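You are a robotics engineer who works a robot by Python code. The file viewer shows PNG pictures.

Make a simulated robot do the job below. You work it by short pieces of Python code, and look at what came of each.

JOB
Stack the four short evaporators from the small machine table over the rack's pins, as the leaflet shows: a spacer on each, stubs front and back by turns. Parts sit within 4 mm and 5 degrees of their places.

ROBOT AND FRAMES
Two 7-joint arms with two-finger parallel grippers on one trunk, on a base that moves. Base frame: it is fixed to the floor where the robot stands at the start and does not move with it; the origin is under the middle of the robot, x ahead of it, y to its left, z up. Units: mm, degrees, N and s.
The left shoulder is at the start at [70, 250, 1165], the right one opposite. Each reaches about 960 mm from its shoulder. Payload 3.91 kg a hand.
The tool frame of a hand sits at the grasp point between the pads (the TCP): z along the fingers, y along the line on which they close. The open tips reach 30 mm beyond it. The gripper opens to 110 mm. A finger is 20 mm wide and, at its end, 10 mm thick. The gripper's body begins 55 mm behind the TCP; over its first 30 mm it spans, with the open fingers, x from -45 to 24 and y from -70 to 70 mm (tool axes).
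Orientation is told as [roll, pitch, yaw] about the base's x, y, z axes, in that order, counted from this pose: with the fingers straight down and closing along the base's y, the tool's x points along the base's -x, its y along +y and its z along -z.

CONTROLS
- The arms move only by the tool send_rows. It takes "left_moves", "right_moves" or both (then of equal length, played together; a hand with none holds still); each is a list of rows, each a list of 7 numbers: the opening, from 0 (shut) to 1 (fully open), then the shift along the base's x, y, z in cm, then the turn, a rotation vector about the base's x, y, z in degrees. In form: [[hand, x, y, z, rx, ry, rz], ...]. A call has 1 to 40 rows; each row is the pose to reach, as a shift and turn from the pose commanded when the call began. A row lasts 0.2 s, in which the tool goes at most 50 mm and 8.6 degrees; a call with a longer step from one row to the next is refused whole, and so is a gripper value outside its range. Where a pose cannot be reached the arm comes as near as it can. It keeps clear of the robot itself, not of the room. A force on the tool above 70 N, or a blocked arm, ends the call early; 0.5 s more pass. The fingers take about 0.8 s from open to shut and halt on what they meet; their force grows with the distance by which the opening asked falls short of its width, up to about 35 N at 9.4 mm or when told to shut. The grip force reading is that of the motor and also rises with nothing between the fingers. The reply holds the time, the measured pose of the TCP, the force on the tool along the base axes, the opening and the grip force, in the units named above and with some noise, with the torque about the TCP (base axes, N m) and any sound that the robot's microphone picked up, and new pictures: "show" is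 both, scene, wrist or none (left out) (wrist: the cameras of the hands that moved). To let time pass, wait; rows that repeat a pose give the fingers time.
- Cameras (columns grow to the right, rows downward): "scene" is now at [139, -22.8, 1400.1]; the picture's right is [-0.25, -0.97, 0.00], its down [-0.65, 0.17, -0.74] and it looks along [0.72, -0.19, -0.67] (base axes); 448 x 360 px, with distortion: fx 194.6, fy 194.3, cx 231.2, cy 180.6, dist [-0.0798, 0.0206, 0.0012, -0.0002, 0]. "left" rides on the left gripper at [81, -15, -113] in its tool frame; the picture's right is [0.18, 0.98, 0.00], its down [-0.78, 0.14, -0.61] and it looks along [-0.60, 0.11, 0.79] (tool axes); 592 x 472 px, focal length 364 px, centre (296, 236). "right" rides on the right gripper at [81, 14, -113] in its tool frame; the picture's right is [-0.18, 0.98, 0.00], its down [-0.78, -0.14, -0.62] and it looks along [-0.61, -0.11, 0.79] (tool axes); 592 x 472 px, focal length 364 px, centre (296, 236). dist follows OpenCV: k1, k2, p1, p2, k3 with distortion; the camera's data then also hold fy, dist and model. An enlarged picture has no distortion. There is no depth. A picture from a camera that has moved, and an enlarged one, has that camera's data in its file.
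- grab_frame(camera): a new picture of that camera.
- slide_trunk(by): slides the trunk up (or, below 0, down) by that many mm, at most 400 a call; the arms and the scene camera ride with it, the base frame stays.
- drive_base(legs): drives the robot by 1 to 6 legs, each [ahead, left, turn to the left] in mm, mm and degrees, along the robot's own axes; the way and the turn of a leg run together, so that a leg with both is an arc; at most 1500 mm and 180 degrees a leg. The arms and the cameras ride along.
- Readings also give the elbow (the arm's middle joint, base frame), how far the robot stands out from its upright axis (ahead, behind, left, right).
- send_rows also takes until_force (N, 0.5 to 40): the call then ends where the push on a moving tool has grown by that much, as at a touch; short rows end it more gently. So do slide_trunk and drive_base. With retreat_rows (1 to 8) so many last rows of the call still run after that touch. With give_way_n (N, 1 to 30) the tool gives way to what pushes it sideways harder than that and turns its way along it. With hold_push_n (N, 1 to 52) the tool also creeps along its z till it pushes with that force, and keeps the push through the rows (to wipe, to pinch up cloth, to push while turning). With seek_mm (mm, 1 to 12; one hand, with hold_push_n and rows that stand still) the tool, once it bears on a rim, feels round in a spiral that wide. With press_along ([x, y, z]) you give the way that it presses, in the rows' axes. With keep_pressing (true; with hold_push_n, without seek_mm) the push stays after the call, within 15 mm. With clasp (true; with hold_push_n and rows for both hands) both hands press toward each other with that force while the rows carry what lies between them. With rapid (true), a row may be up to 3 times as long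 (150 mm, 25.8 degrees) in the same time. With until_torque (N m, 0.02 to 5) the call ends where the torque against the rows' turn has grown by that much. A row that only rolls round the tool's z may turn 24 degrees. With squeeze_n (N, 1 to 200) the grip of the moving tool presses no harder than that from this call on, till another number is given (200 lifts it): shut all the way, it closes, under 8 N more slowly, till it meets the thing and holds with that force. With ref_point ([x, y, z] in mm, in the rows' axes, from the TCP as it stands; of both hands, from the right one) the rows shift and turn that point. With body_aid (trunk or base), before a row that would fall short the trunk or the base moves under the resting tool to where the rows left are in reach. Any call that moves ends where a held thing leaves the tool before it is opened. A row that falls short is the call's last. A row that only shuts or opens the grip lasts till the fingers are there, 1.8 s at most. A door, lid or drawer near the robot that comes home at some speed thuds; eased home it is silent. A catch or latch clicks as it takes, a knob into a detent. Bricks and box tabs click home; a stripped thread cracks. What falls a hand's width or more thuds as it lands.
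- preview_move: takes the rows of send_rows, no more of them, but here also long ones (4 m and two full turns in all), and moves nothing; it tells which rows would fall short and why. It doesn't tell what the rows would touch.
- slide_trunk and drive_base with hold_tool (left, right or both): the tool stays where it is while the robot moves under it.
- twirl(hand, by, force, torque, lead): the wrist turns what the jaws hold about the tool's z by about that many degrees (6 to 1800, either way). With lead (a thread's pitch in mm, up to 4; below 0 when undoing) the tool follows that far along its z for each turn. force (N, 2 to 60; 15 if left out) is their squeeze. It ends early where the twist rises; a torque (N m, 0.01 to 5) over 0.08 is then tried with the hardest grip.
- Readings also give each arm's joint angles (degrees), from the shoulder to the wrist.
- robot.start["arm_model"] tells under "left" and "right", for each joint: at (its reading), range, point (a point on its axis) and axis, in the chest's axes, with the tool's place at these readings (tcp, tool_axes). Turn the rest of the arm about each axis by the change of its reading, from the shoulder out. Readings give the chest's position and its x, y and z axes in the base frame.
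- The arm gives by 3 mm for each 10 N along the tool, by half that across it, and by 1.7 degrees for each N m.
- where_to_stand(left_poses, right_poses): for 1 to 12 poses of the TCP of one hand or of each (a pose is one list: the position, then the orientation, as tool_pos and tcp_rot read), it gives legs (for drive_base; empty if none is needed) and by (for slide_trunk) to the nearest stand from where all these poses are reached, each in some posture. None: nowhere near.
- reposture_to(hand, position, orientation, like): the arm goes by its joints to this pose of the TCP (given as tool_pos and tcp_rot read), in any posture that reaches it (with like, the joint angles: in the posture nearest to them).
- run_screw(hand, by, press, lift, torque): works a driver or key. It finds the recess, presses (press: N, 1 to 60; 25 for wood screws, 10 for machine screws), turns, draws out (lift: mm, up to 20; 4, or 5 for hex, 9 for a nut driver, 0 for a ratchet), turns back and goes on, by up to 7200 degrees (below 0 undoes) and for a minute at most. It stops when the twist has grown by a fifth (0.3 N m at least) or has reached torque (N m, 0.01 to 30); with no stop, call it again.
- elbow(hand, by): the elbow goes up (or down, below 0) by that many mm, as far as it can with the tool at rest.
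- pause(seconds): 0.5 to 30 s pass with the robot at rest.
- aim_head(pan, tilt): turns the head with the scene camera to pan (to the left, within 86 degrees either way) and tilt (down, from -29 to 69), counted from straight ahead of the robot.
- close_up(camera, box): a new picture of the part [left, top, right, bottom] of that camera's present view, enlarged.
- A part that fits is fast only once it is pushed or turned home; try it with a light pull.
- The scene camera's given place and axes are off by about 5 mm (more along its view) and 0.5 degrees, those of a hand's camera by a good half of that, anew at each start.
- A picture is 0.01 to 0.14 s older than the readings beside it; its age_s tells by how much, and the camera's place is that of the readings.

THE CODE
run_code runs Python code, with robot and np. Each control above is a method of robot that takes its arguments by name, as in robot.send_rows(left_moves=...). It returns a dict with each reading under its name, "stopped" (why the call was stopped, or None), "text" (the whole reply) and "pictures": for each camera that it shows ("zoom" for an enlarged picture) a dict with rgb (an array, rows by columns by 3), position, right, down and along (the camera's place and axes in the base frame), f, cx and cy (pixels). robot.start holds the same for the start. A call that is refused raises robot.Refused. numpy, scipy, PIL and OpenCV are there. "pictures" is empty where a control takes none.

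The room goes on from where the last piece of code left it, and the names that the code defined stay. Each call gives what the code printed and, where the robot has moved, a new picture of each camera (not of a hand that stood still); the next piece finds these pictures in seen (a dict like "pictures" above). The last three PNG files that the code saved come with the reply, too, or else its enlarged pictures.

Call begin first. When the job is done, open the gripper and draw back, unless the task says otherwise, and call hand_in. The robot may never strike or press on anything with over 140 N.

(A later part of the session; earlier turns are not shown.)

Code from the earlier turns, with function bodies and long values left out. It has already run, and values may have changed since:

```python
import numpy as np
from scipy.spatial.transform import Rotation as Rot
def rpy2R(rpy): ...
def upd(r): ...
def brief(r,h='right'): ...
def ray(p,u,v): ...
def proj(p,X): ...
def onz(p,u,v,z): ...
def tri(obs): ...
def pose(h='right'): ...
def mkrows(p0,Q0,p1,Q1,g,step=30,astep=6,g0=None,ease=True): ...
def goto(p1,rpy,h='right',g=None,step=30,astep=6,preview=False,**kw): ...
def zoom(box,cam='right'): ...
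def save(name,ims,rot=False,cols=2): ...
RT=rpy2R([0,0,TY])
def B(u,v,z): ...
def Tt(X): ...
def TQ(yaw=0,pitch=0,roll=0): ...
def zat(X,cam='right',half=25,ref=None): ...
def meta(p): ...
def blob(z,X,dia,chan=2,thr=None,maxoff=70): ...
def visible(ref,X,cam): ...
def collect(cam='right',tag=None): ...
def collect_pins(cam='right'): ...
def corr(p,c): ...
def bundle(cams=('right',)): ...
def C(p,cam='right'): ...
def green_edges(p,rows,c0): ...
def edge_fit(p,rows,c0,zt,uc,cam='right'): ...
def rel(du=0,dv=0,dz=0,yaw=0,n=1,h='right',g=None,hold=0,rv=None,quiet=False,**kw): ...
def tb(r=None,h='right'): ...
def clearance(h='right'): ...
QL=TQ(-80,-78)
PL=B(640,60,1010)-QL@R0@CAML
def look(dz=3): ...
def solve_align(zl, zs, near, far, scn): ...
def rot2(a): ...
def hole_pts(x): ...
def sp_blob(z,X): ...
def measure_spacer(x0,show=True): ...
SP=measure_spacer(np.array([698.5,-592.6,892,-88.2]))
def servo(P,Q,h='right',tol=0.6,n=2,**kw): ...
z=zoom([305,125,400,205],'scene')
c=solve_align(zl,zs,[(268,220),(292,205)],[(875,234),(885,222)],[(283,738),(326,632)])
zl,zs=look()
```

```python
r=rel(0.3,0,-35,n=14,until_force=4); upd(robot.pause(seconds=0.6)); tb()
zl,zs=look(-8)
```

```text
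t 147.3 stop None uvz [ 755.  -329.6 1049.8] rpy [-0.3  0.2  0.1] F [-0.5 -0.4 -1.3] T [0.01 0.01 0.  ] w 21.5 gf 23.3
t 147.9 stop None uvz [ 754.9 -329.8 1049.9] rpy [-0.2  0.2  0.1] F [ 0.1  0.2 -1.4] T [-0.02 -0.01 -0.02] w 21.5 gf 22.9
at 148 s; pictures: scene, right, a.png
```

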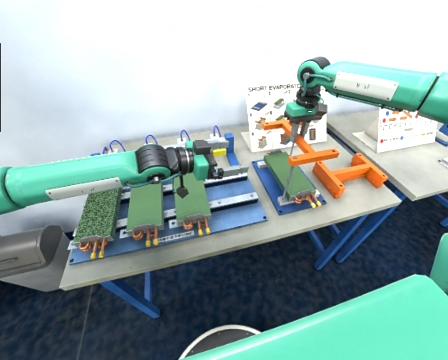

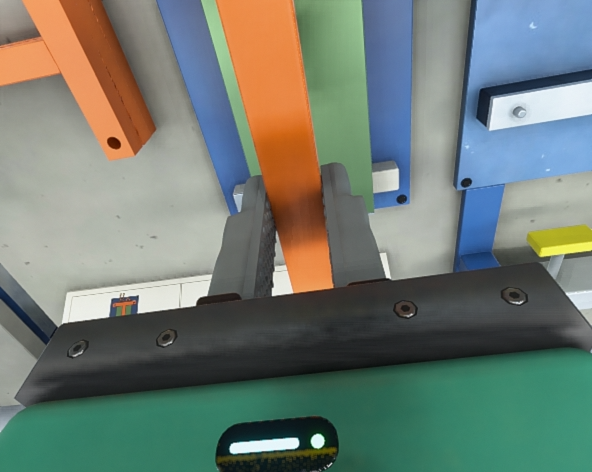

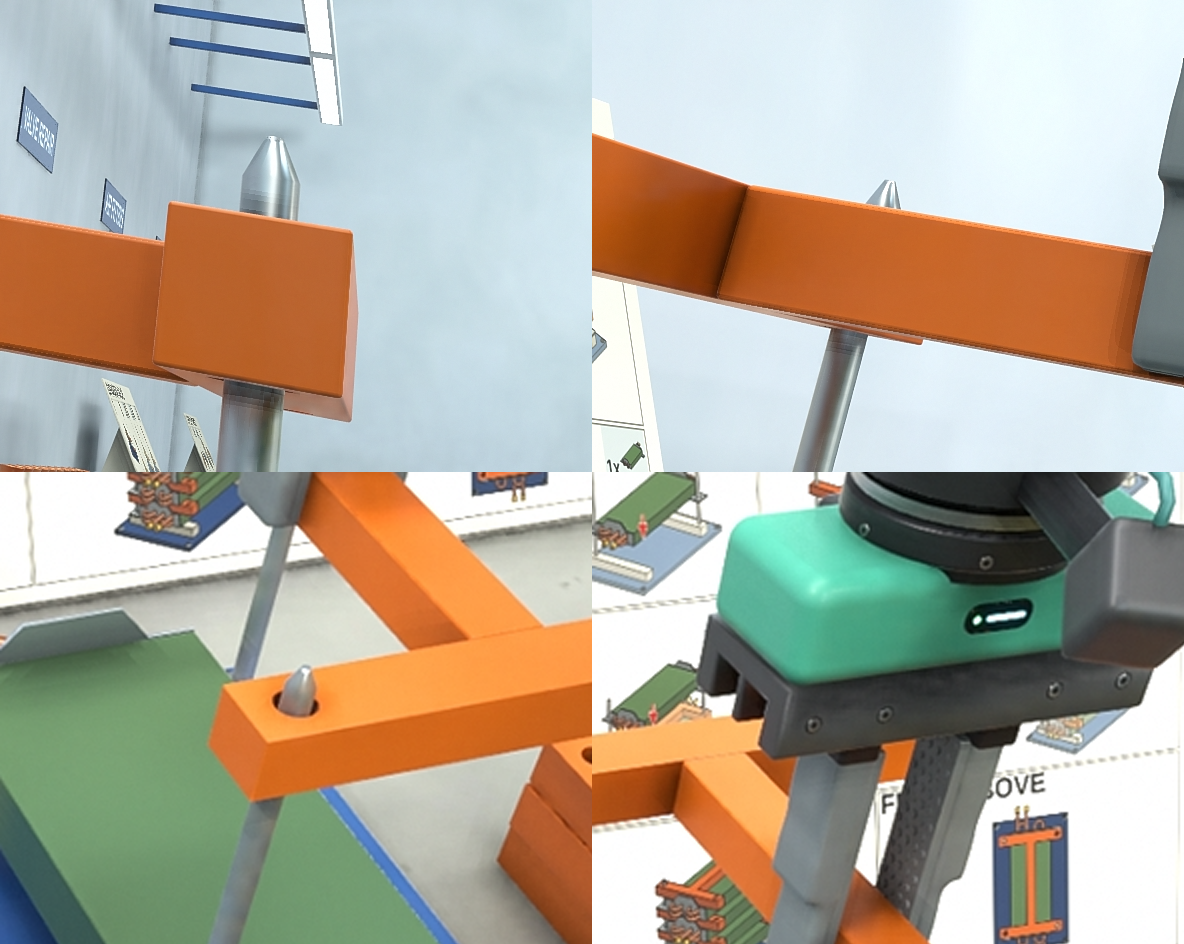

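```python
r=rel(-0.7,0,-60,n=13,until_force=4)
if not r['stopped']: r=rel(0,0,-62,n=13,until_force=4)
upd(robot.pause(seconds=0.6)); tb(); clearance()
ref=robot.grab_frame(camera='scene')['pictures']['scene']
z=[zat(B(640,-310,890),'scene',30,ref),zat(B(865,-310,890),'scene',30,ref)]; save('a.png',z)
```

```text
t 150.9 stop None uvz [ 753.5 -327.5  990.4] rpy [-0.2  0.2  0.1] F [ 0.1 -0.1 -1.4] T [0.03 0.02 0.02] w 21.5 gf 23.0
t 154.0 stop None uvz [ 754.  -329.1  926.6] rpy [-0.2  0.2  0.1] F [-0.9 -0.6 -0.7] T [0.05 0.02 0.01] w 21.5 gf 23.7
t 154.6 stop None uvz [ 754.  -329.   926.8] rpy [-0.2  0.2  0.1] F [-0.7 -0.4 -0.8] T [0.01 0.   0.  ] w 21.5 gf 23.2
elbow [ 440. -505. 1219.] wrist [ 755. -328. 1117.] axis to pins [140, 143]
at 155 s; pictures: scene, right, a.png
```

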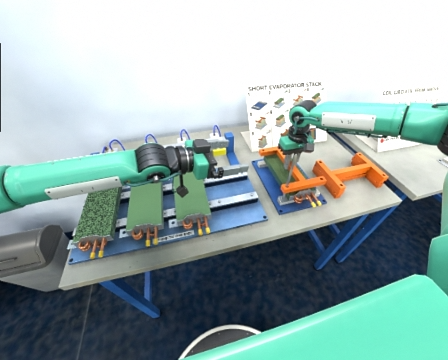

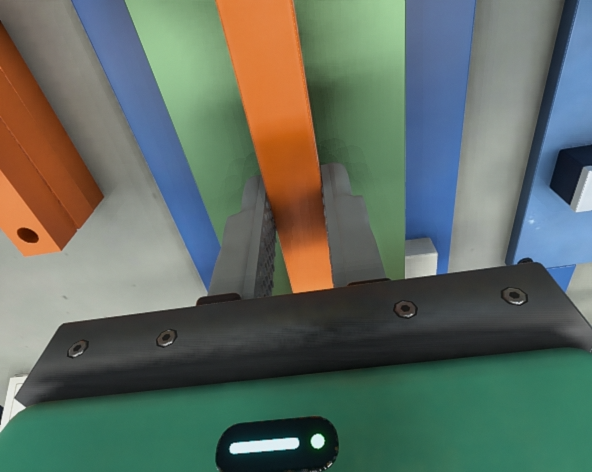

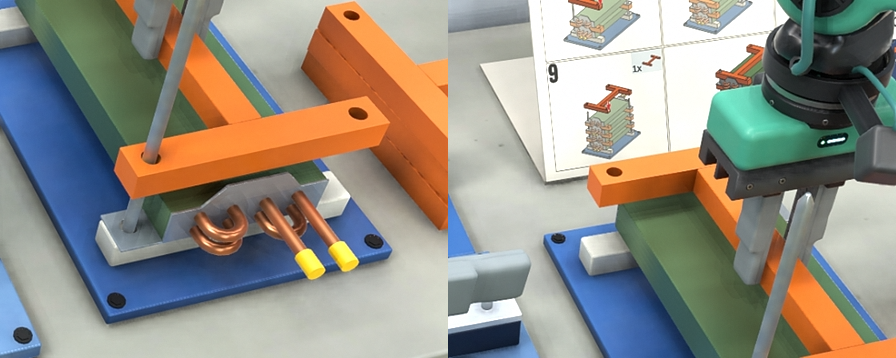

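```python
r=rel(0,0,-21,n=16,until_force=2.5); upd(robot.pause(seconds=0.6)); tb()
ref=robot.grab_frame(camera='scene')['pictures']['scene']
z=[zat(B(640,-310,890),'scene',30,ref),zat(B(865,-310,890),'scene',30,ref)]; save('a.png',z)
```

```text
t 158.2 stop None uvz [ 754.  -329.6  908.3] rpy [-0.1  0.1  0.1] F [0.7 0.4 0.7] T [ 0.08 -0.08 -0.02] w 21.5 gf 23.3
t 158.8 stop None uvz [ 754.  -329.6  908.2] rpy [-0.1  0.1  0.1] F [-1.1 -0.3 -0.4] T [ 0.1  -0.11  0.05] w 21.5 gf 23.3
at 159 s; pictures: scene, right, a.png
```

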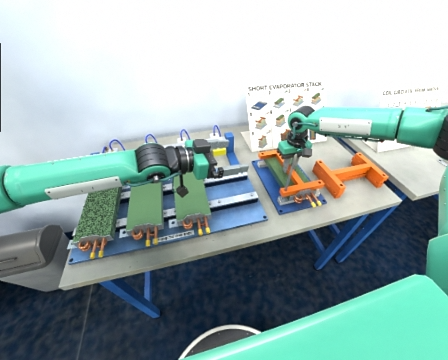

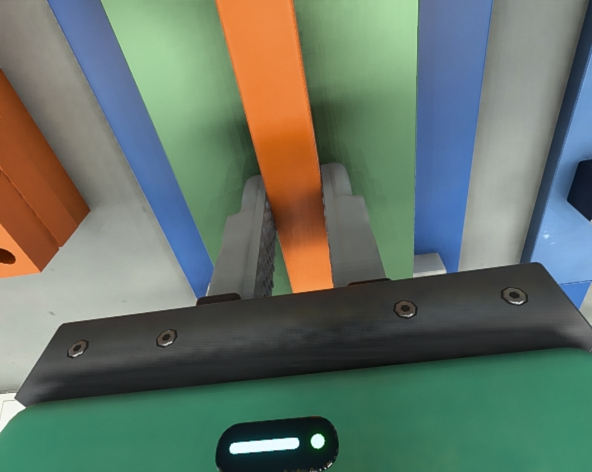

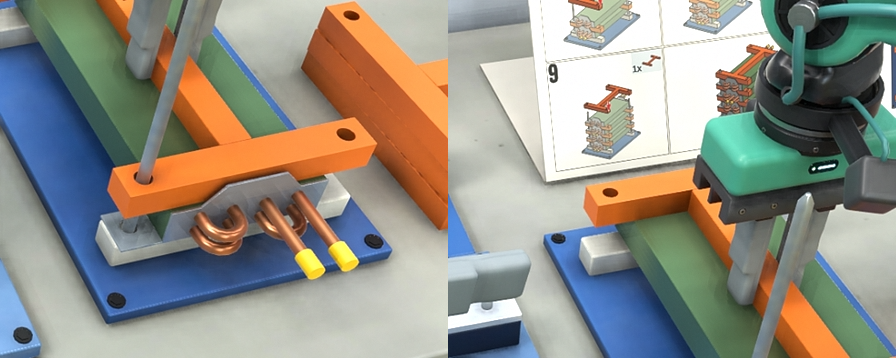

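```python
r=rel(g=0.45,n=1,hold=3)
r=rel(0,0,30,n=6,until_force=5)
if not r['stopped']: r=rel(0,0,175,n=9)
ref=robot.grab_frame(camera='scene')['pictures']['scene']
z=[zat(B(640,-310,890),'scene',30,ref),zat(B(865,-310,890),'scene',30,ref)]; save('a.png',z)
PPARK=B(600,430,1130); QPARK=TQ(-45,-60)
print(goto(PPARK,QPARK,h='left',preview=True))
print(goto(B(560,450,1160),TQ(-20,-50),h='left',preview=True))
```

```text
t 159.9 stop None uvz [ 752.  -330.5  908.2] rpy [0.  0.2 0.2] F [-0.2  0.3  0. ] T [ 0.02 -0.03  0.  ] w 49.4 gf 0.0
t 161.5 stop None uvz [ 754.1 -329.3  935.7] rpy [0.  0.1 0.2] F [0.7 1.1 0.5] T [ 0.03 -0.02  0.  ] w 49.4 gf 0.1
t 163.9 stop None uvz [ 752.8 -329.4 1114.3] rpy [0.  0.2 0.2] F [ 0.5 -0.1 -0.3] T [0.02 0.01 0.  ] w 49.4 gf 0.2
left hand would fall short: row 11, 12, 13, 14, 15, 16, 17, 18, 19 (row 11: joint 7 at its end (1 is at the shoulder); short by 19.0 mm and 1.0 degrees; another posture of the arm reaches the last pose; with body_aid the robot looks for a place from which the rows are in reach)
every row is in reach
at 164 s; pictures: scene, right, a.png
```

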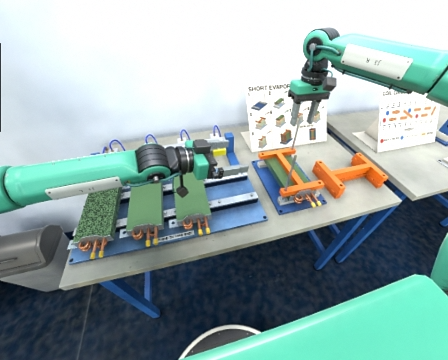

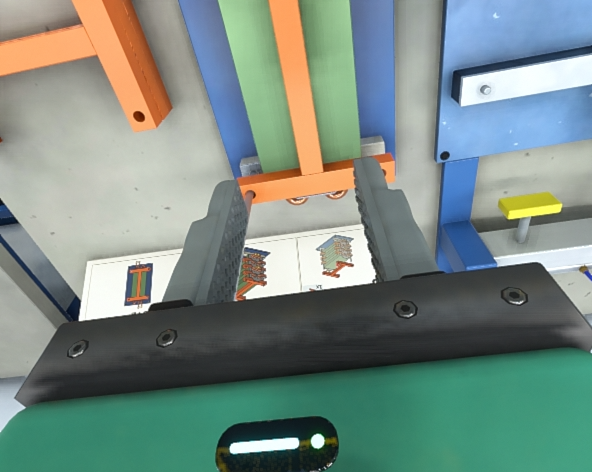

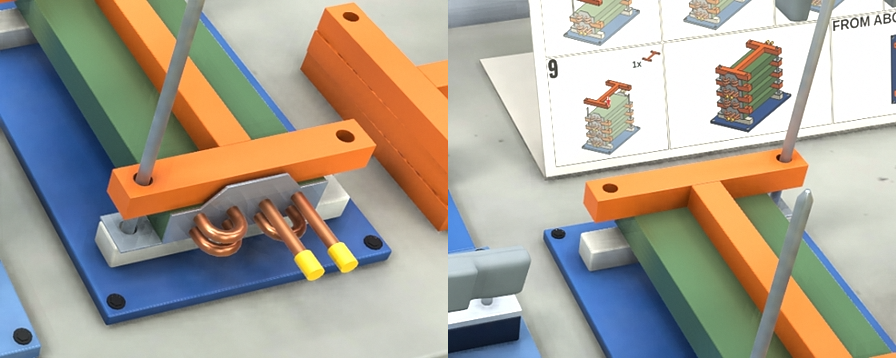

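```python
PPARK=B(560,450,1160); QPARK=TQ(-20,-50)
r=goto(PPARK,QPARK,h='left'); print(r['left_joint angles'],Tt(r['left_elbow']))
r=goto(B(640,45,1114),TQ(10),g=1.0)
r=goto(B(640,45,1060),TQ(10)); upd(robot.pause(seconds=0.6)); clearance()
ref=robot.grab_frame(camera='right')['pictures']['right']
def tabs(uc,vc):
    ref=robot.grab_frame(camera='right')['pictures']['right']
    z=[zat(B(uc-106,vc+69,860),'right',40,C(ref)),zat(B(uc+106,vc-69,860),'right',40,C(ref))]; save('a.png',z); return z
zt=tabs(746,55)
```

```text
t 168.9 stop None pos [654.1, 294.4, 1159.4] rot [0.2, -50.2, -34.8] F [0.0, -0.9, 0.1] T [0.01, -0.01, 0.0] w 110.4 gf 0.1
[95.6, 101.6, -69.8, 138.1, -88.2, 60.1, -158.8] [ 136.02  703.77 1165.3 ]
t 173.0 stop None pos [630.2, -118.9, 1113.0] rot [-0.2, 0.0, -4.9] F [-0.9, 0.5, -0.6] T [0.03, -0.05, -0.01] w 109.7 gf 0.1
t 173.8 stop None pos [632.6, -116.5, 1060.0] rot [-0.1, 0.2, -4.5] F [0.6, 0.5, 0.1] T [0.01, 0.01, 0.0] w 109.7 gf 0.1
elbow [ 545. -308. 1321.] wrist [ 642.   46. 1250.] axis to pins [269, 423]
at 174 s; pictures: scene, right, left, a.png
```

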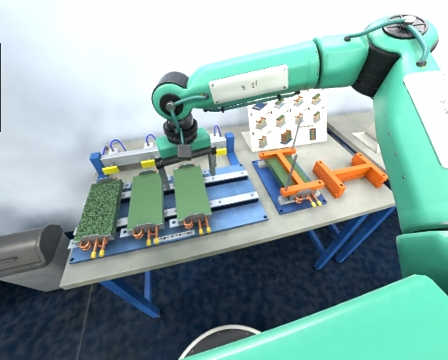

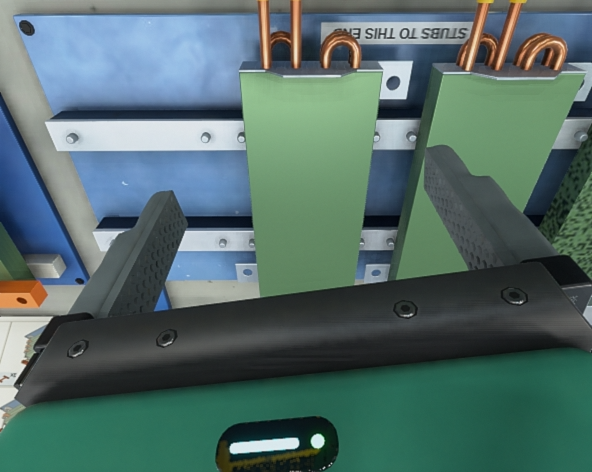

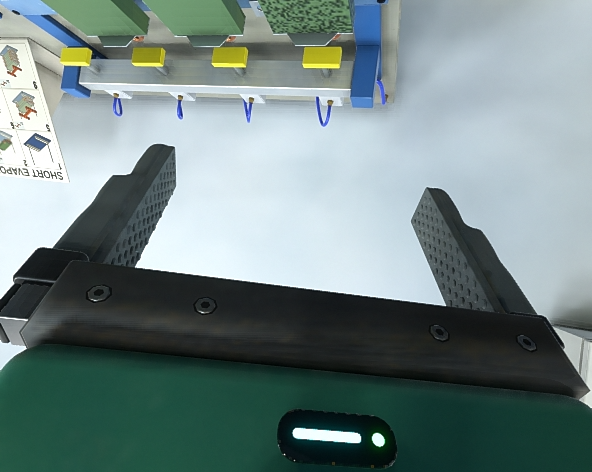

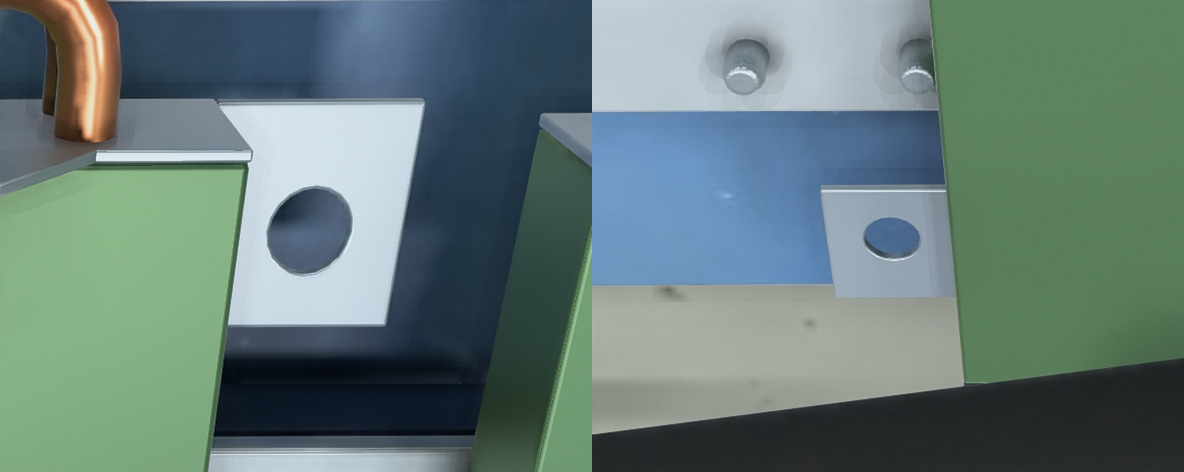

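```python
def evap_from(zt,n,f):
    a=Tt(onz(C(zt[0]),*n,860)); b=Tt(onz(C(zt[1]),f[0]-592,f[1],860)); d=b-a
    yaw=np.degrees(np.arctan2(d[1],d[0])-np.arctan2(-138,212)); c=(a+b)/2
    print('centre',c,'yaw',yaw,'sep',np.linalg.norm(d)); return c,yaw
EC,EY=evap_from(zt,(309.5,231),(892,239))
r=goto(B(EC[0],EC[1],990),TQ(EY))
r=goto(B(EC[0],EC[1],932),TQ(EY),step=12,until_force=5); upd(robot.pause(seconds=0.6)); tb(); clearance()
def centre_check():
    E=robot.grab_frame(camera='right')['pictures']['right']; p=Tt(pose()[0])
    b=edge_fit(E,range(10,270,4),300,889.5,p[0]); yw=Rot.from_matrix(RT.T@pose()[1]).as_euler('xyz',degrees=True)[2]
    print('edges',b.ravel(),'width',b[1,0]-b[0,0],'dv',b[:,0].mean()-p[1],'dyaw',b[:,1].mean()-yw); return b[:,0].mean()-p[1],b[:,1].mean()-yw
dv,dy=centre_check()
```

```text
centre [746.28  56.28 860.  ] yaw 0.06908704164358642 sep 254.67145308001454
t 176.2 stop None pos [733.9, -133.4, 989.3] rot [0.0, 0.0, -14.1] F [0.2, 0.4, -1.0] T [-0.01, -0.01, 0.02] w 109.7 gf 0.0
t 178.9 stop None pos [736.2, -132.4, 931.3] rot [0.4, -0.1, -14.5] F [0.0, -0.3, -0.6] T [-0.02, 0.0, -0.01] w 109.7 gf 0.0
t 179.5 stop None uvz [745.9  56.2 931.8] rpy [ 0.4 -0.1 -0. ] F [0.1 0.  0. ] T [ 0.04 -0.02 -0.02] w 109.7 gf 0.1
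elbow [ 584. -261. 1238.] wrist [ 746.   55. 1122.] axis to pins [181, 355]
edges [  4.53  -0.02 109.08  -0.09] width 104.55903674010828 dv 0.5616385680406708 dyaw -0.051971917496216595
at 179 s; pictures: scene, right
```

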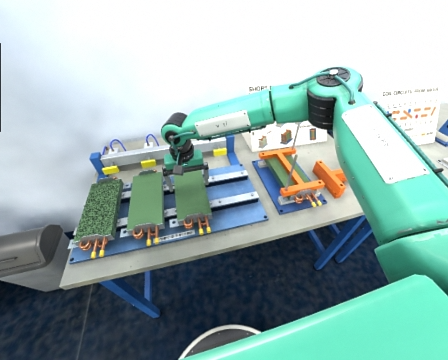

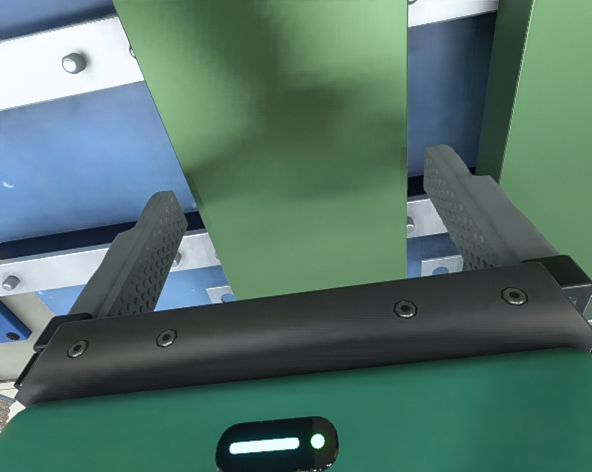

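```python
def pick_evap(dv):
    z0=Tt(pose()[0])[2]
    r=rel(0,dv,888.3-z0,n=14,until_force=4); upd(robot.pause(seconds=0.5)); tb(); clearance()
    if r['stopped']: return False
    r=rel(g=0,n=1,hold=4,squeeze_n=22); upd(robot.pause(seconds=0.6)); tb()
    G=Tt(pose()[0])
    r=rel(0,0,22,n=7,until_force=15); upd(robot.pause(seconds=0.8)); tb()
    return G
G=pick_evap(0.4)
```

```text
t 182.7 stop None uvz [747.   57.1 888.1] rpy [ 0.4 -0.1 -0. ] F [ 0.4 -0.6 -0.9] T [ 0.02  0.01 -0.02] w 109.7 gf 0.1
t 183.2 stop None uvz [747.   57.2 888.2] rpy [ 0.4 -0.1 -0. ] F [-0.1  0.5  0.2] T [-0.01 -0.03  0.  ] w 109.7 gf 0.0
elbow [ 591. -255. 1213.] wrist [ 747.   56. 1078.] axis to pins [156, 342]
t 184.8 stop None uvz [746.6  57.4 888.2] rpy [ 0.3  0.  -0. ] F [ 0.3 -0.5 -0.4] T [0.1  0.2  0.01] w 106.1 gf 21.7
t 185.4 stop None uvz [746.6  57.4 888.2] rpy [ 0.2 -0.1  0. ] F [-0.8 -0.1  0.8] T [-0.02 -0.15 -0.07] w 106.1 gf 21.8
t 187.2 stop None uvz [747.6  56.6 909.1] rpy [ 0.3  0.  -0. ] F [-0.3 -0.7 -3. ] T [-0.02 -0.01  0.  ] w 106.1 gf 22.4
t 188.0 stop None uvz [747.6  56.9 909.1] rpy [ 0.3  0.  -0. ] F [-0.3  0.5 -2.6] T [ 0.02 -0.04  0.02] w 106.1 gf 22.1
at 188 s; pictures: scene, right
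```

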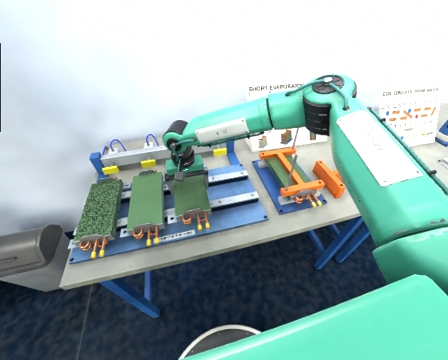

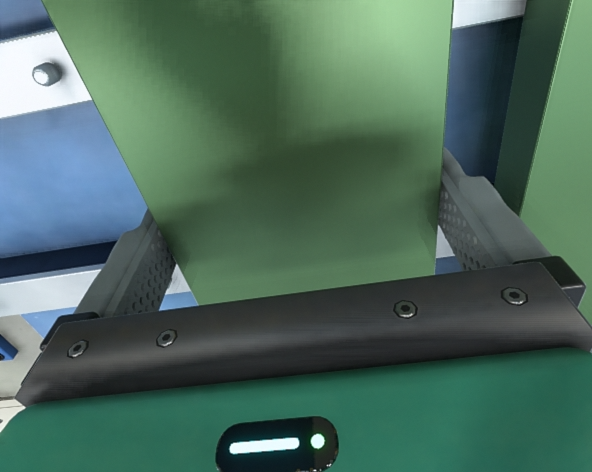

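```python
r=goto(B(745,55,1112),TQ(0),step=20)
r=goto(B(735,-60,1112),TQ(-90),step=20,astep=5); print(r['right_joint angles'])
r=goto(B(745,-170,1112),TQ(-180),step=20,astep=5); print(r['right_joint angles'])
r=goto(B(752,-329.5,1112),TQ(-180),step=20); tb(); clearance()
print(goto(PL,QL,h='left',preview=True))
```

```text
t 191.0 stop None pos [735.1, -132.0, 1113.7] rot [-0.3, -0.1, -14.4] F [-0.4, -0.2, -2.8] T [0.01, -0.04, 0.01] w 106.1 gf 21.6
t 195.5 stop None pos [696.3, -243.9, 1110.7] rot [0.1, -0.2, -104.7] F [-0.9, 0.4, -2.3] T [0.01, -0.02, -0.02] w 106.1 gf 22.1
[124.9, 25.8, -119.3, 91.5, -58.9, 78.6, -35.6]
t 199.9 stop None pos [678.5, -350.9, 1113.1] rot [-0.2, 0.1, 165.5] F [-0.3, 0.0, -3.8] T [-0.02, 0.0, 0.03] w 106.1 gf 21.7
[128.3, 35.9, -125.6, 92.3, -59.7, 79.3, 43.6]
t 203.0 stop None pos [646.2, -507.3, 1111.6] rot [0.2, -0.3, 165.2] F [0.5, 1.2, -2.0] T [-0.02, 0.0, 0.03] w 106.1 gf 21.9
t 203.0 stop None uvz [ 752.6 -329.3 1111.6] rpy [  0.2  -0.3 179.7] F [ 0.2  1.3 -2. ] T [-0.02 -0.01  0.03] w 106.1 gf 21.9
elbow [ 417. -491. 1308.] wrist [ 754. -329. 1302.] axis to pins [278, 284]
every row is in reach
at 203 s; pictures: scene, right
```

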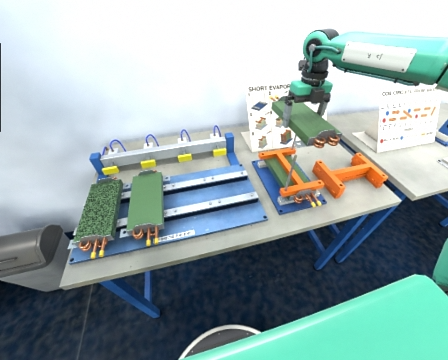

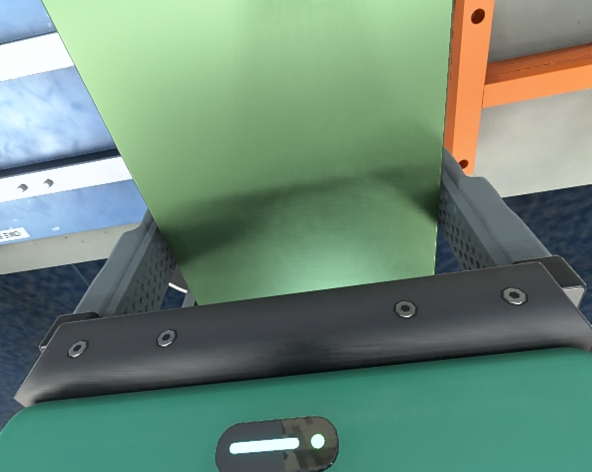

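```python
r=goto(PL,QL,h='left'); print(r['left_joint angles'])
r=goto(B(752,-329.5,1083),TQ(-180),step=6,until_force=4); upd(robot.pause(seconds=0.8)); tb()
zl,zs=look()
```

```text
t 208.2 stop None pos [637.9, -226.1, 1066.6] rot [0.1, -78.0, -94.3] F [0.4, 0.5, 1.2] T [-0.01, 0.02, 0.0] w 110.4 gf 0.0
[92.1, 28.2, -100.7, 109.1, -118.7, 2.5, -152.7]
t 210.5 stop None pos [645.7, -506.1, 1084.5] rot [0.2, 0.2, 165.7] F [-0.5, -1.2, -2.9] T [-0.04, 0.03, 0.02] w 106.1 gf 21.6
t 211.3 stop None uvz [ 751.8 -328.2 1084.3] rpy [   0.2    0.2 -179.7] F [ 0.3  0.3 -3.2] T [-0.01  0.01  0.02] w 106.1 gf 21.7
at 211 s; pictures: scene, right, left, a.png
```

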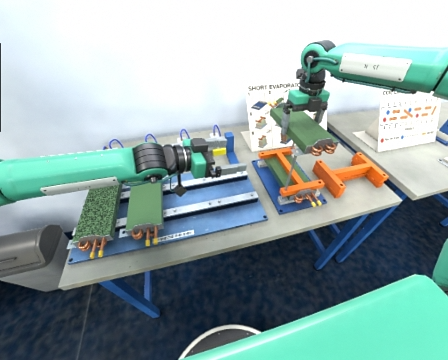

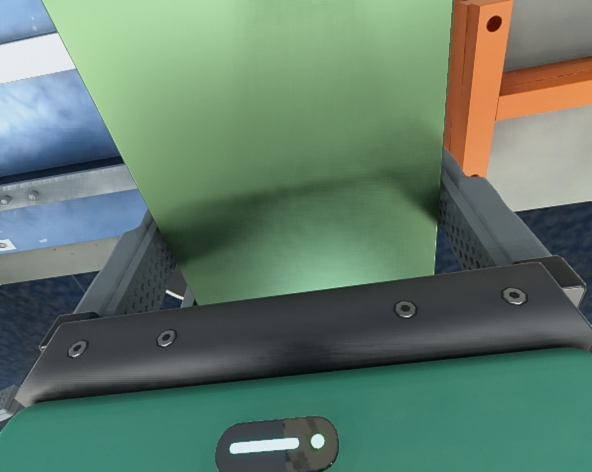

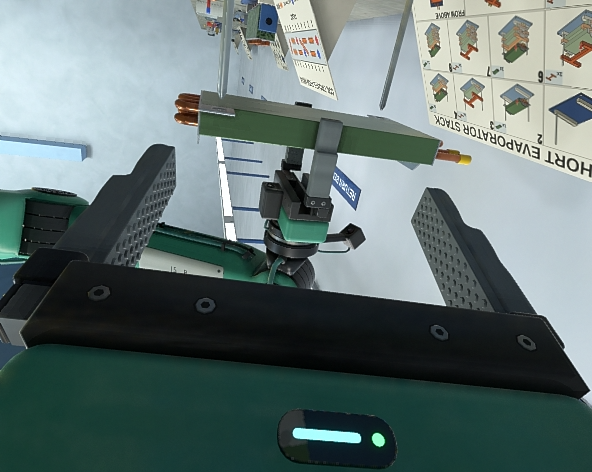

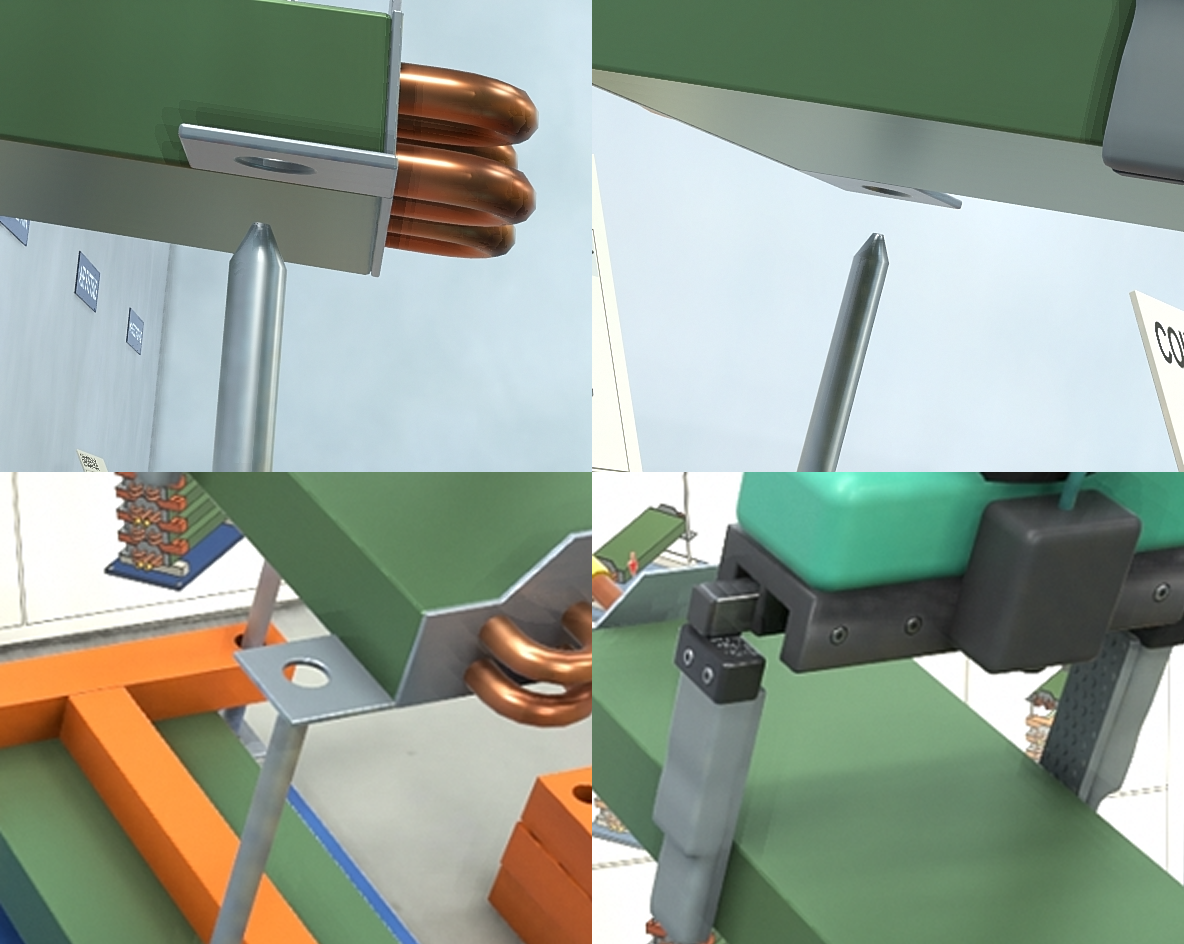

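```python
c=solve_align(zl,zs,[(260,223),(275,166)],[(879,234),(886,191)],[(290,728),(305,673)])
r=rel(c[0],c[1],-4,yaw=c[2],n=3,hold=2,until_force=4); upd(robot.pause(seconds=0.6)); tb()
zl,zs=look()
```

```text
lateral offsets [-1.41  0.95  0.32] -> correction du,dv,yaw [ 0.94 -2.28 -0.42]
t 212.6 stop None uvz [ 752.2 -329.2 1080.7] rpy [  0.3  -0.1 179.7] F [ 0.3 -0.1 -3.3] T [ 0.02  0.04 -0.01] w 106.1 gf 21.5
t 213.2 stop None uvz [ 752.1 -329.3 1080.8] rpy [  0.    0.  179.8] F [ 0.2  0.1 -2.5] T [ 0.02 -0.   -0.02] w 106.1 gf 21.5
at 213 s; pictures: scene, right, a.png
```

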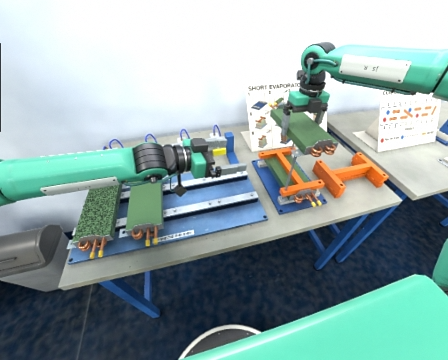

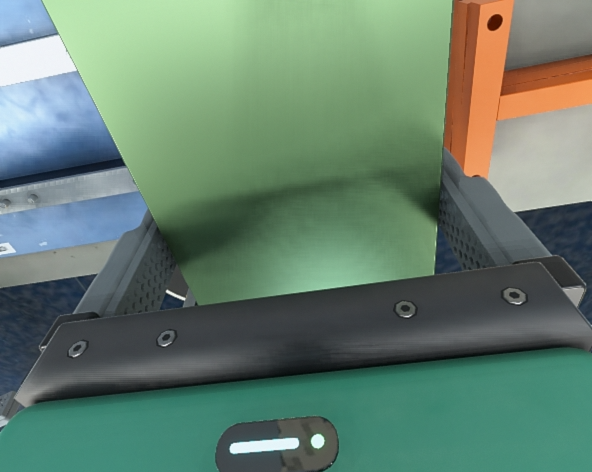

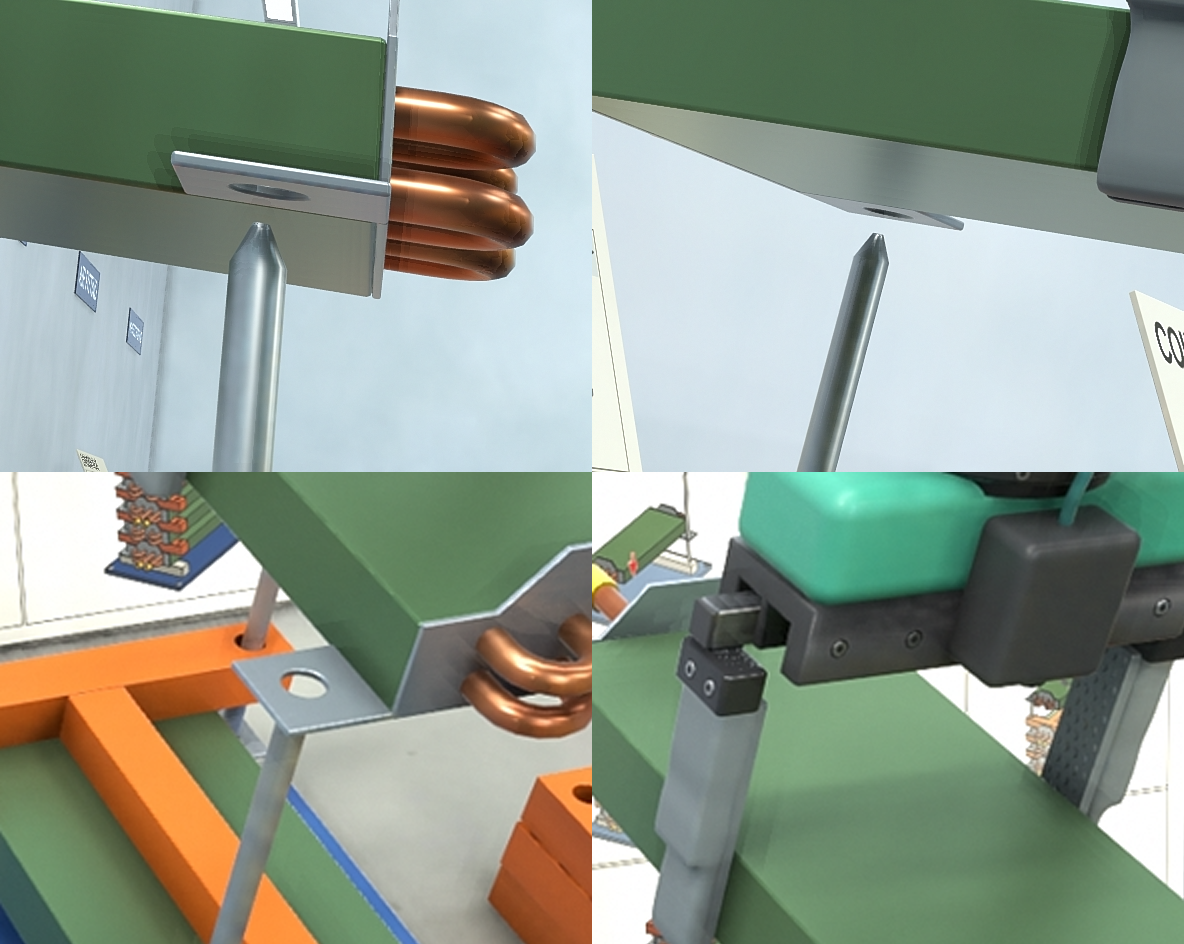

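```python
r=rel(0.7,0,-25,n=10,until_force=4); upd(robot.pause(seconds=0.6)); tb()
zl,zs=look(-8)
```

```text
t 215.5 stop None uvz [ 752.5 -330.5 1054.9] rpy [  0.2   0.  179.7] F [ 0.1  0.2 -4.2] T [-0.03  0.03  0.  ] w 106.1 gf 21.8
t 216.1 stop None uvz [ 752.8 -329.7 1054.4] rpy [  0.1   0.  179.8] F [ 0.9 -0.5 -3.5] T [0.   0.02 0.02] w 106.1 gf 21.9
at 216 s; pictures: scene, right, a.png
```

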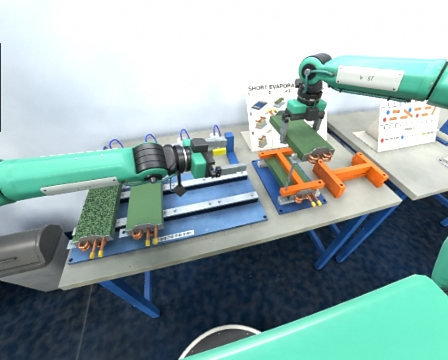

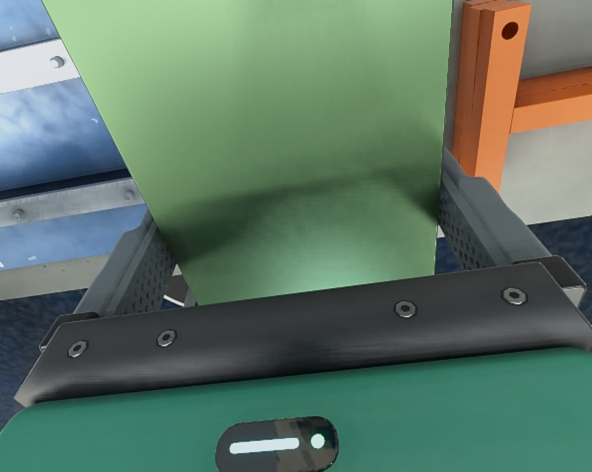

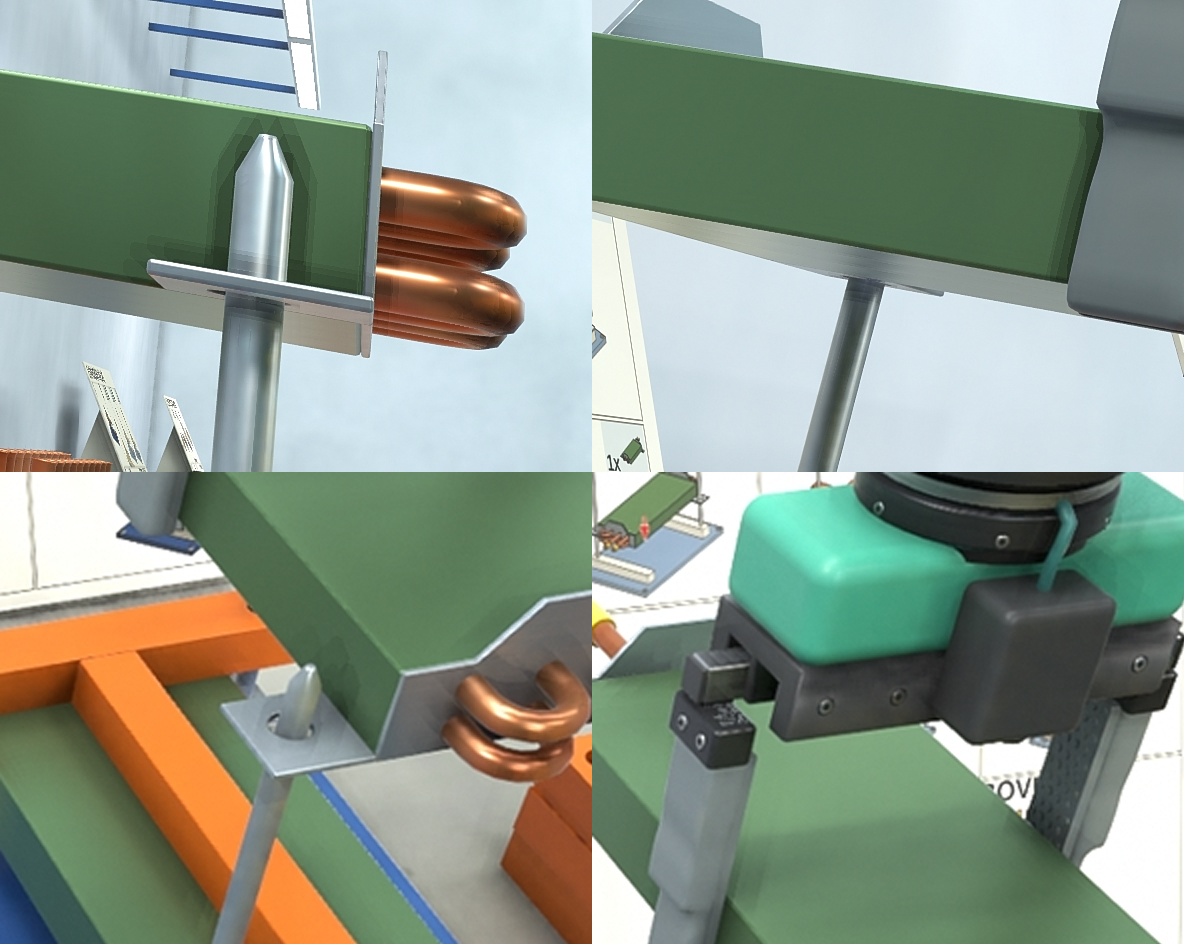

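```python
def stack_view(zc):
    ref=robot.grab_frame(camera='scene')['pictures']['scene']
    z=[zat(B(640,-310,zc),'scene',30,ref),zat(B(865,-310,zc),'scene',30,ref)]; save('a.png',z)
def slide_down(zseat,du=0,dv=0,F=3.5):
    z0=Tt(pose()[0])[2]; d=z0-(zseat+14)
    if d>1:
        r=rel(du,dv,-d,n=max(2,int(d/4.8)+1),until_force=4.5); clearance()
        if r['stopped']: return False
    z0=Tt(pose()[0])[2]
    r=rel(0,0,zseat-5-z0,n=14,until_force=F); upd(robot.pause(seconds=0.8)); tb(); clearance()
    return True
slide_down(927,du=-0.2); stack_view(915)
```

```text
t 221.4 stop None uvz [ 751.8 -328.4  942.1] rpy [  0.2   0.  179.8] F [-0.4  0.5 -3.4] T [ 0.02  0.01 -0.01] w 106.1 gf 21.9
elbow [ 437. -499. 1237.] wrist [ 752. -328. 1132.] axis to pins [148, 153]
t 224.5 stop None uvz [ 752.4 -328.2  922.6] rpy [  0.1   0.  179.8] F [ 0.5 -0.6 -0.2] T [0.08 0.17 0.04] w 106.1 gf 21.7
t 225.3 stop None uvz [ 752.5 -328.   922.6] rpy [  0.1   0.  179.8] F [-0.6 -0.8 -1.8] T [ 0.02 -0.06 -0.04] w 106.1 gf 21.8
elbow [ 441. -497. 1232.] wrist [ 753. -328. 1113.] axis to pins [137, 143]
at 225 s; pictures: scene, right, a.png
```

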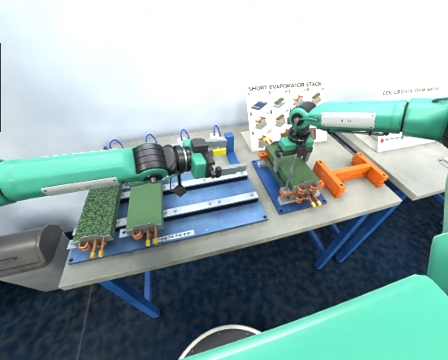

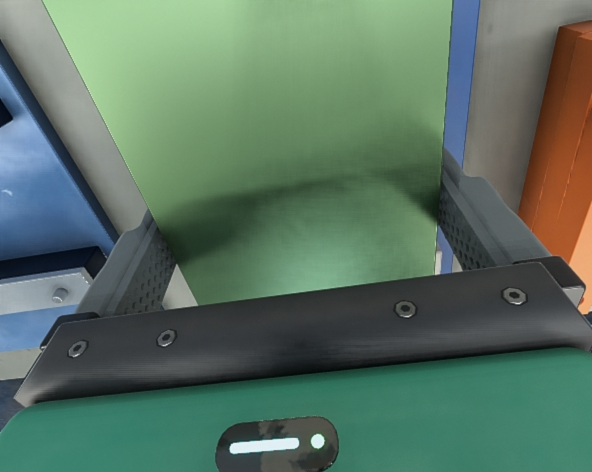

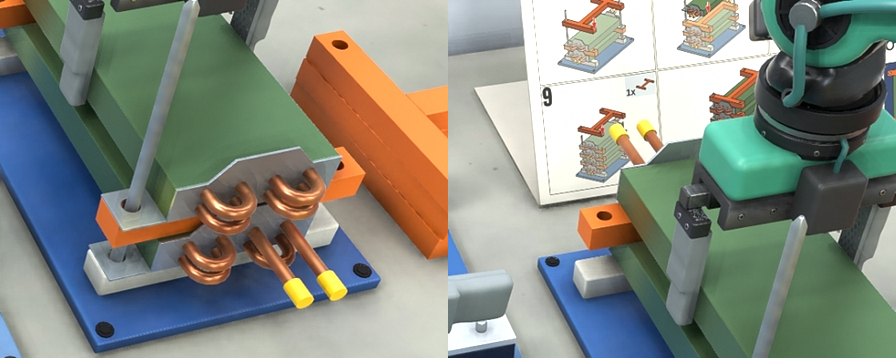

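```python
def release(g,ztop=1112):
    r=rel(g=g,n=1,hold=4)
    r=rel(0,0,38,n=8,until_force=5)
    if r['stopped']: return False
    z0=Tt(pose()[0])[2]
    if ztop-z0>2: r=rel(0,0,ztop-z0,n=max(2,int((ztop-z0)/20)+1))
    return True
r=rel(0,0,-0.6,n=1,hold=2)
ok=release(1.0)
if ok:
    r=goto(B(698,-500,1105),TQ(-90))
    SP=measure_spacer(np.array([696,-590,877,-90.]))
```

```text
t 226.0 stop None uvz [ 752.6 -328.3  922.6] rpy [  0.1   0.  179.8] F [ 0.1 -0.6  2.4] T [ 0.06  0.09 -0.04] w 106.1 gf 21.6
t 227.6 stop None uvz [ 754.2 -329.1  922.8] rpy [  0.1   0.  179.8] F [ 0.5 -0.1 -0.2] T [0.03 0.02 0.  ] w 110.2 gf 0.1
t 229.6 stop None uvz [ 753.4 -329.4  958.3] rpy [  0.    0.  179.8] F [ 0.  -0.4  0. ] T [-0.02  0.01  0.01] w 110.2 gf 0.0
t 231.8 stop None uvz [ 754.6 -330.6 1112.5] rpy [  0.    0.  179.8] F [ 0.9 -0.3 -0.1] T [ 0.03  0.04 -0.01] w 110.2 gf 0.0
t 235.9 stop None pos [548.0, -657.1, 1105.1] rot [-0.1, 0.5, -104.5] F [0.5, -0.5, -1.1] T [-0.02, -0.01, 0.03] w 110.2 gf 0.0
holes 4 spacer u,v,z,yaw [ 697.03 -590.51  875.62  -89.72] res [ 0.3 -0.2 -0.3 -0.3  0.3  0.2 -0.3  0.3]
at 236 s; pictures: scene, right, a.png
```

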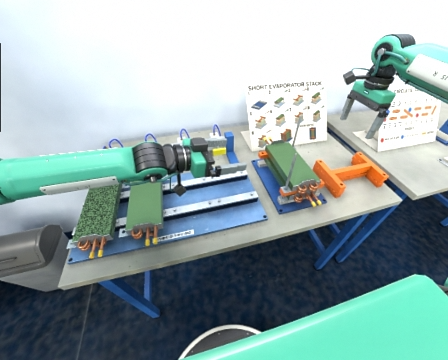

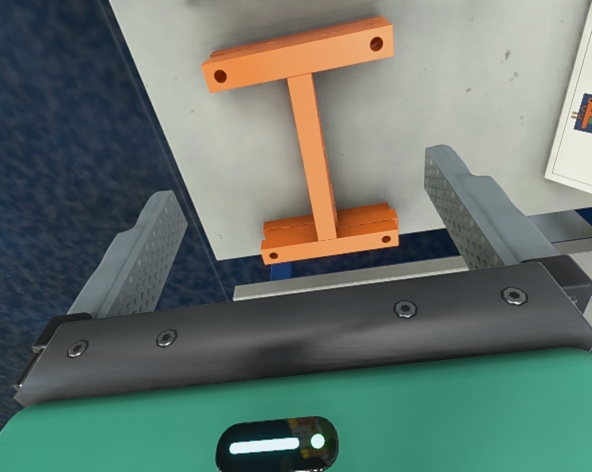

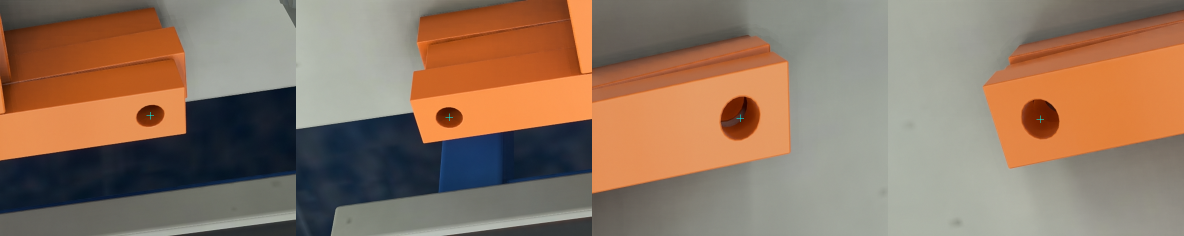

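```python
def pick_spacer(SP,zg):
    r=goto(B(SP[0],SP[1],1105),TQ(SP[3]),g=0.45)
    r=goto(B(SP[0],SP[1],zg+35),TQ(SP[3])); upd(robot.pause(seconds=0.5))
    r=goto(B(SP[0],SP[1],zg),TQ(SP[3]),step=5,until_force=4); upd(robot.pause(seconds=0.6)); tb(); clearance()
    if r['stopped'] or abs(Tt(pose()[0])[2]-zg)>2: print('check'); return None
    r=rel(g=0,n=1,hold=4,squeeze_n=25); upd(robot.pause(seconds=0.6)); tb()
    G=Tt(pose()[0])
    r=rel(0,0,20,n=6,until_force=10); upd(robot.pause(seconds=0.8)); tb()
    z=zoom([305,130,400,210],'scene'); save('a.png',[z['rgb']]); return G
GS=pick_spacer(SP,891)
```

```text
t 238.4 stop None pos [526.2, -745.9, 1105.5] rot [0.2, 0.0, -104.2] F [0.1, -0.5, 0.1] T [0.01, 0.02, -0.01] w 55.4 gf 0.0
t 240.4 stop None pos [527.6, -745.1, 925.7] rot [-0.1, -0.1, -104.1] F [-0.9, 0.1, 0.1] T [-0.03, -0.02, -0.01] w 49.7 gf 0.0
t 243.4 stop None pos [526.8, -747.4, 890.4] rot [-0.1, -0.1, -104.1] F [0.4, -0.2, 0.0] T [0.03, 0.01, 0.0] w 49.7 gf 0.1
t 244.0 stop None uvz [ 697.5 -591.4  890. ] rpy [ -0.1  -0.1 -89.6] F [-0.2  1.1 -0.7] T [-0.01 -0.    0.  ] w 49.7 gf 0.1
elbow [ 337. -563. 1188.] wrist [ 698. -591. 1080.] axis to pins [330, 253]
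t 245.9 stop None uvz [ 697.1 -591.9  890.5] rpy [ -0.1   0.  -89.7] F [-0.1  1.1  2.1] T [ 0.09  0.19 -0.04] w 21.6 gf 23.5
t 246.5 stop None uvz [ 697.1 -591.9  890.5] rpy [ -0.1   0.  -89.7] F [0.7 0.3 1.3] T [-0.01  0.2  -0.03] w 21.6 gf 23.0
t 248.2 stop None uvz [ 698.8 -591.2  908.6] rpy [  0.2   0.  -89.8] F [ 0.4  0.6 -0.8] T [-0.02 -0.01  0.01] w 21.6 gf 23.2
t 249.0 stop None uvz [ 698.7 -591.1  908.6] rpy [  0.2   0.  -89.8] F [-0.3 -0.1 -2. ] T [ 0.02 -0.01  0.01] w 21.6 gf 23.3
at 249 s; pictures: scene, right, a.png
```

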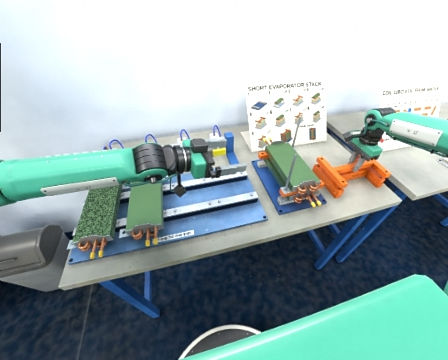

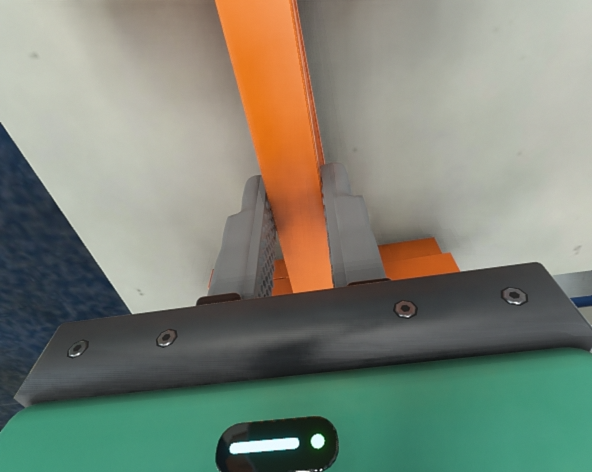

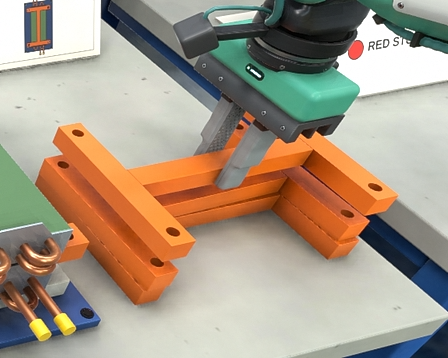

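```python
def spacer_over(SP,GS):
    u=754+(SP[1]-GS[1])+0.6
    r=goto(B(700,-588,1115),TQ(-89),step=25)
    r=goto(B(u,-329.5,1115),TQ(0.1),step=25,astep=5); upd(robot.pause(seconds=0.5))
    r=goto(B(u,-329.5,1086),TQ(0.1),step=6,until_force=4); upd(robot.pause(seconds=0.8)); tb()
    return look()
zl,zs=spacer_over(SP,GS)
```

```text
t 251.6 stop None pos [529.5, -744.6, 1116.7] rot [-0.1, 0.1, -103.7] F [-0.3, 0.0, -1.6] T [0.02, 0.03, -0.02] w 21.6 gf 23.8
t 255.9 stop None pos [649.7, -508.2, 1115.0] rot [0.0, -0.1, -14.2] F [0.7, 0.2, -2.4] T [-0.03, -0.03, 0.01] w 21.6 gf 23.9
t 258.4 stop None pos [648.6, -509.5, 1086.4] rot [0.1, -0.3, -14.3] F [-0.3, -0.4, -1.0] T [0.0, 0.01, -0.01] w 21.6 gf 23.2
t 259.2 stop None uvz [ 755.5 -330.9 1086.4] rpy [ 0.1 -0.3  0.2] F [-0.1  0.5 -0.6] T [-0.02 -0.03  0.  ] w 21.6 gf 23.3
at 259 s; pictures: scene, right, a.png
```

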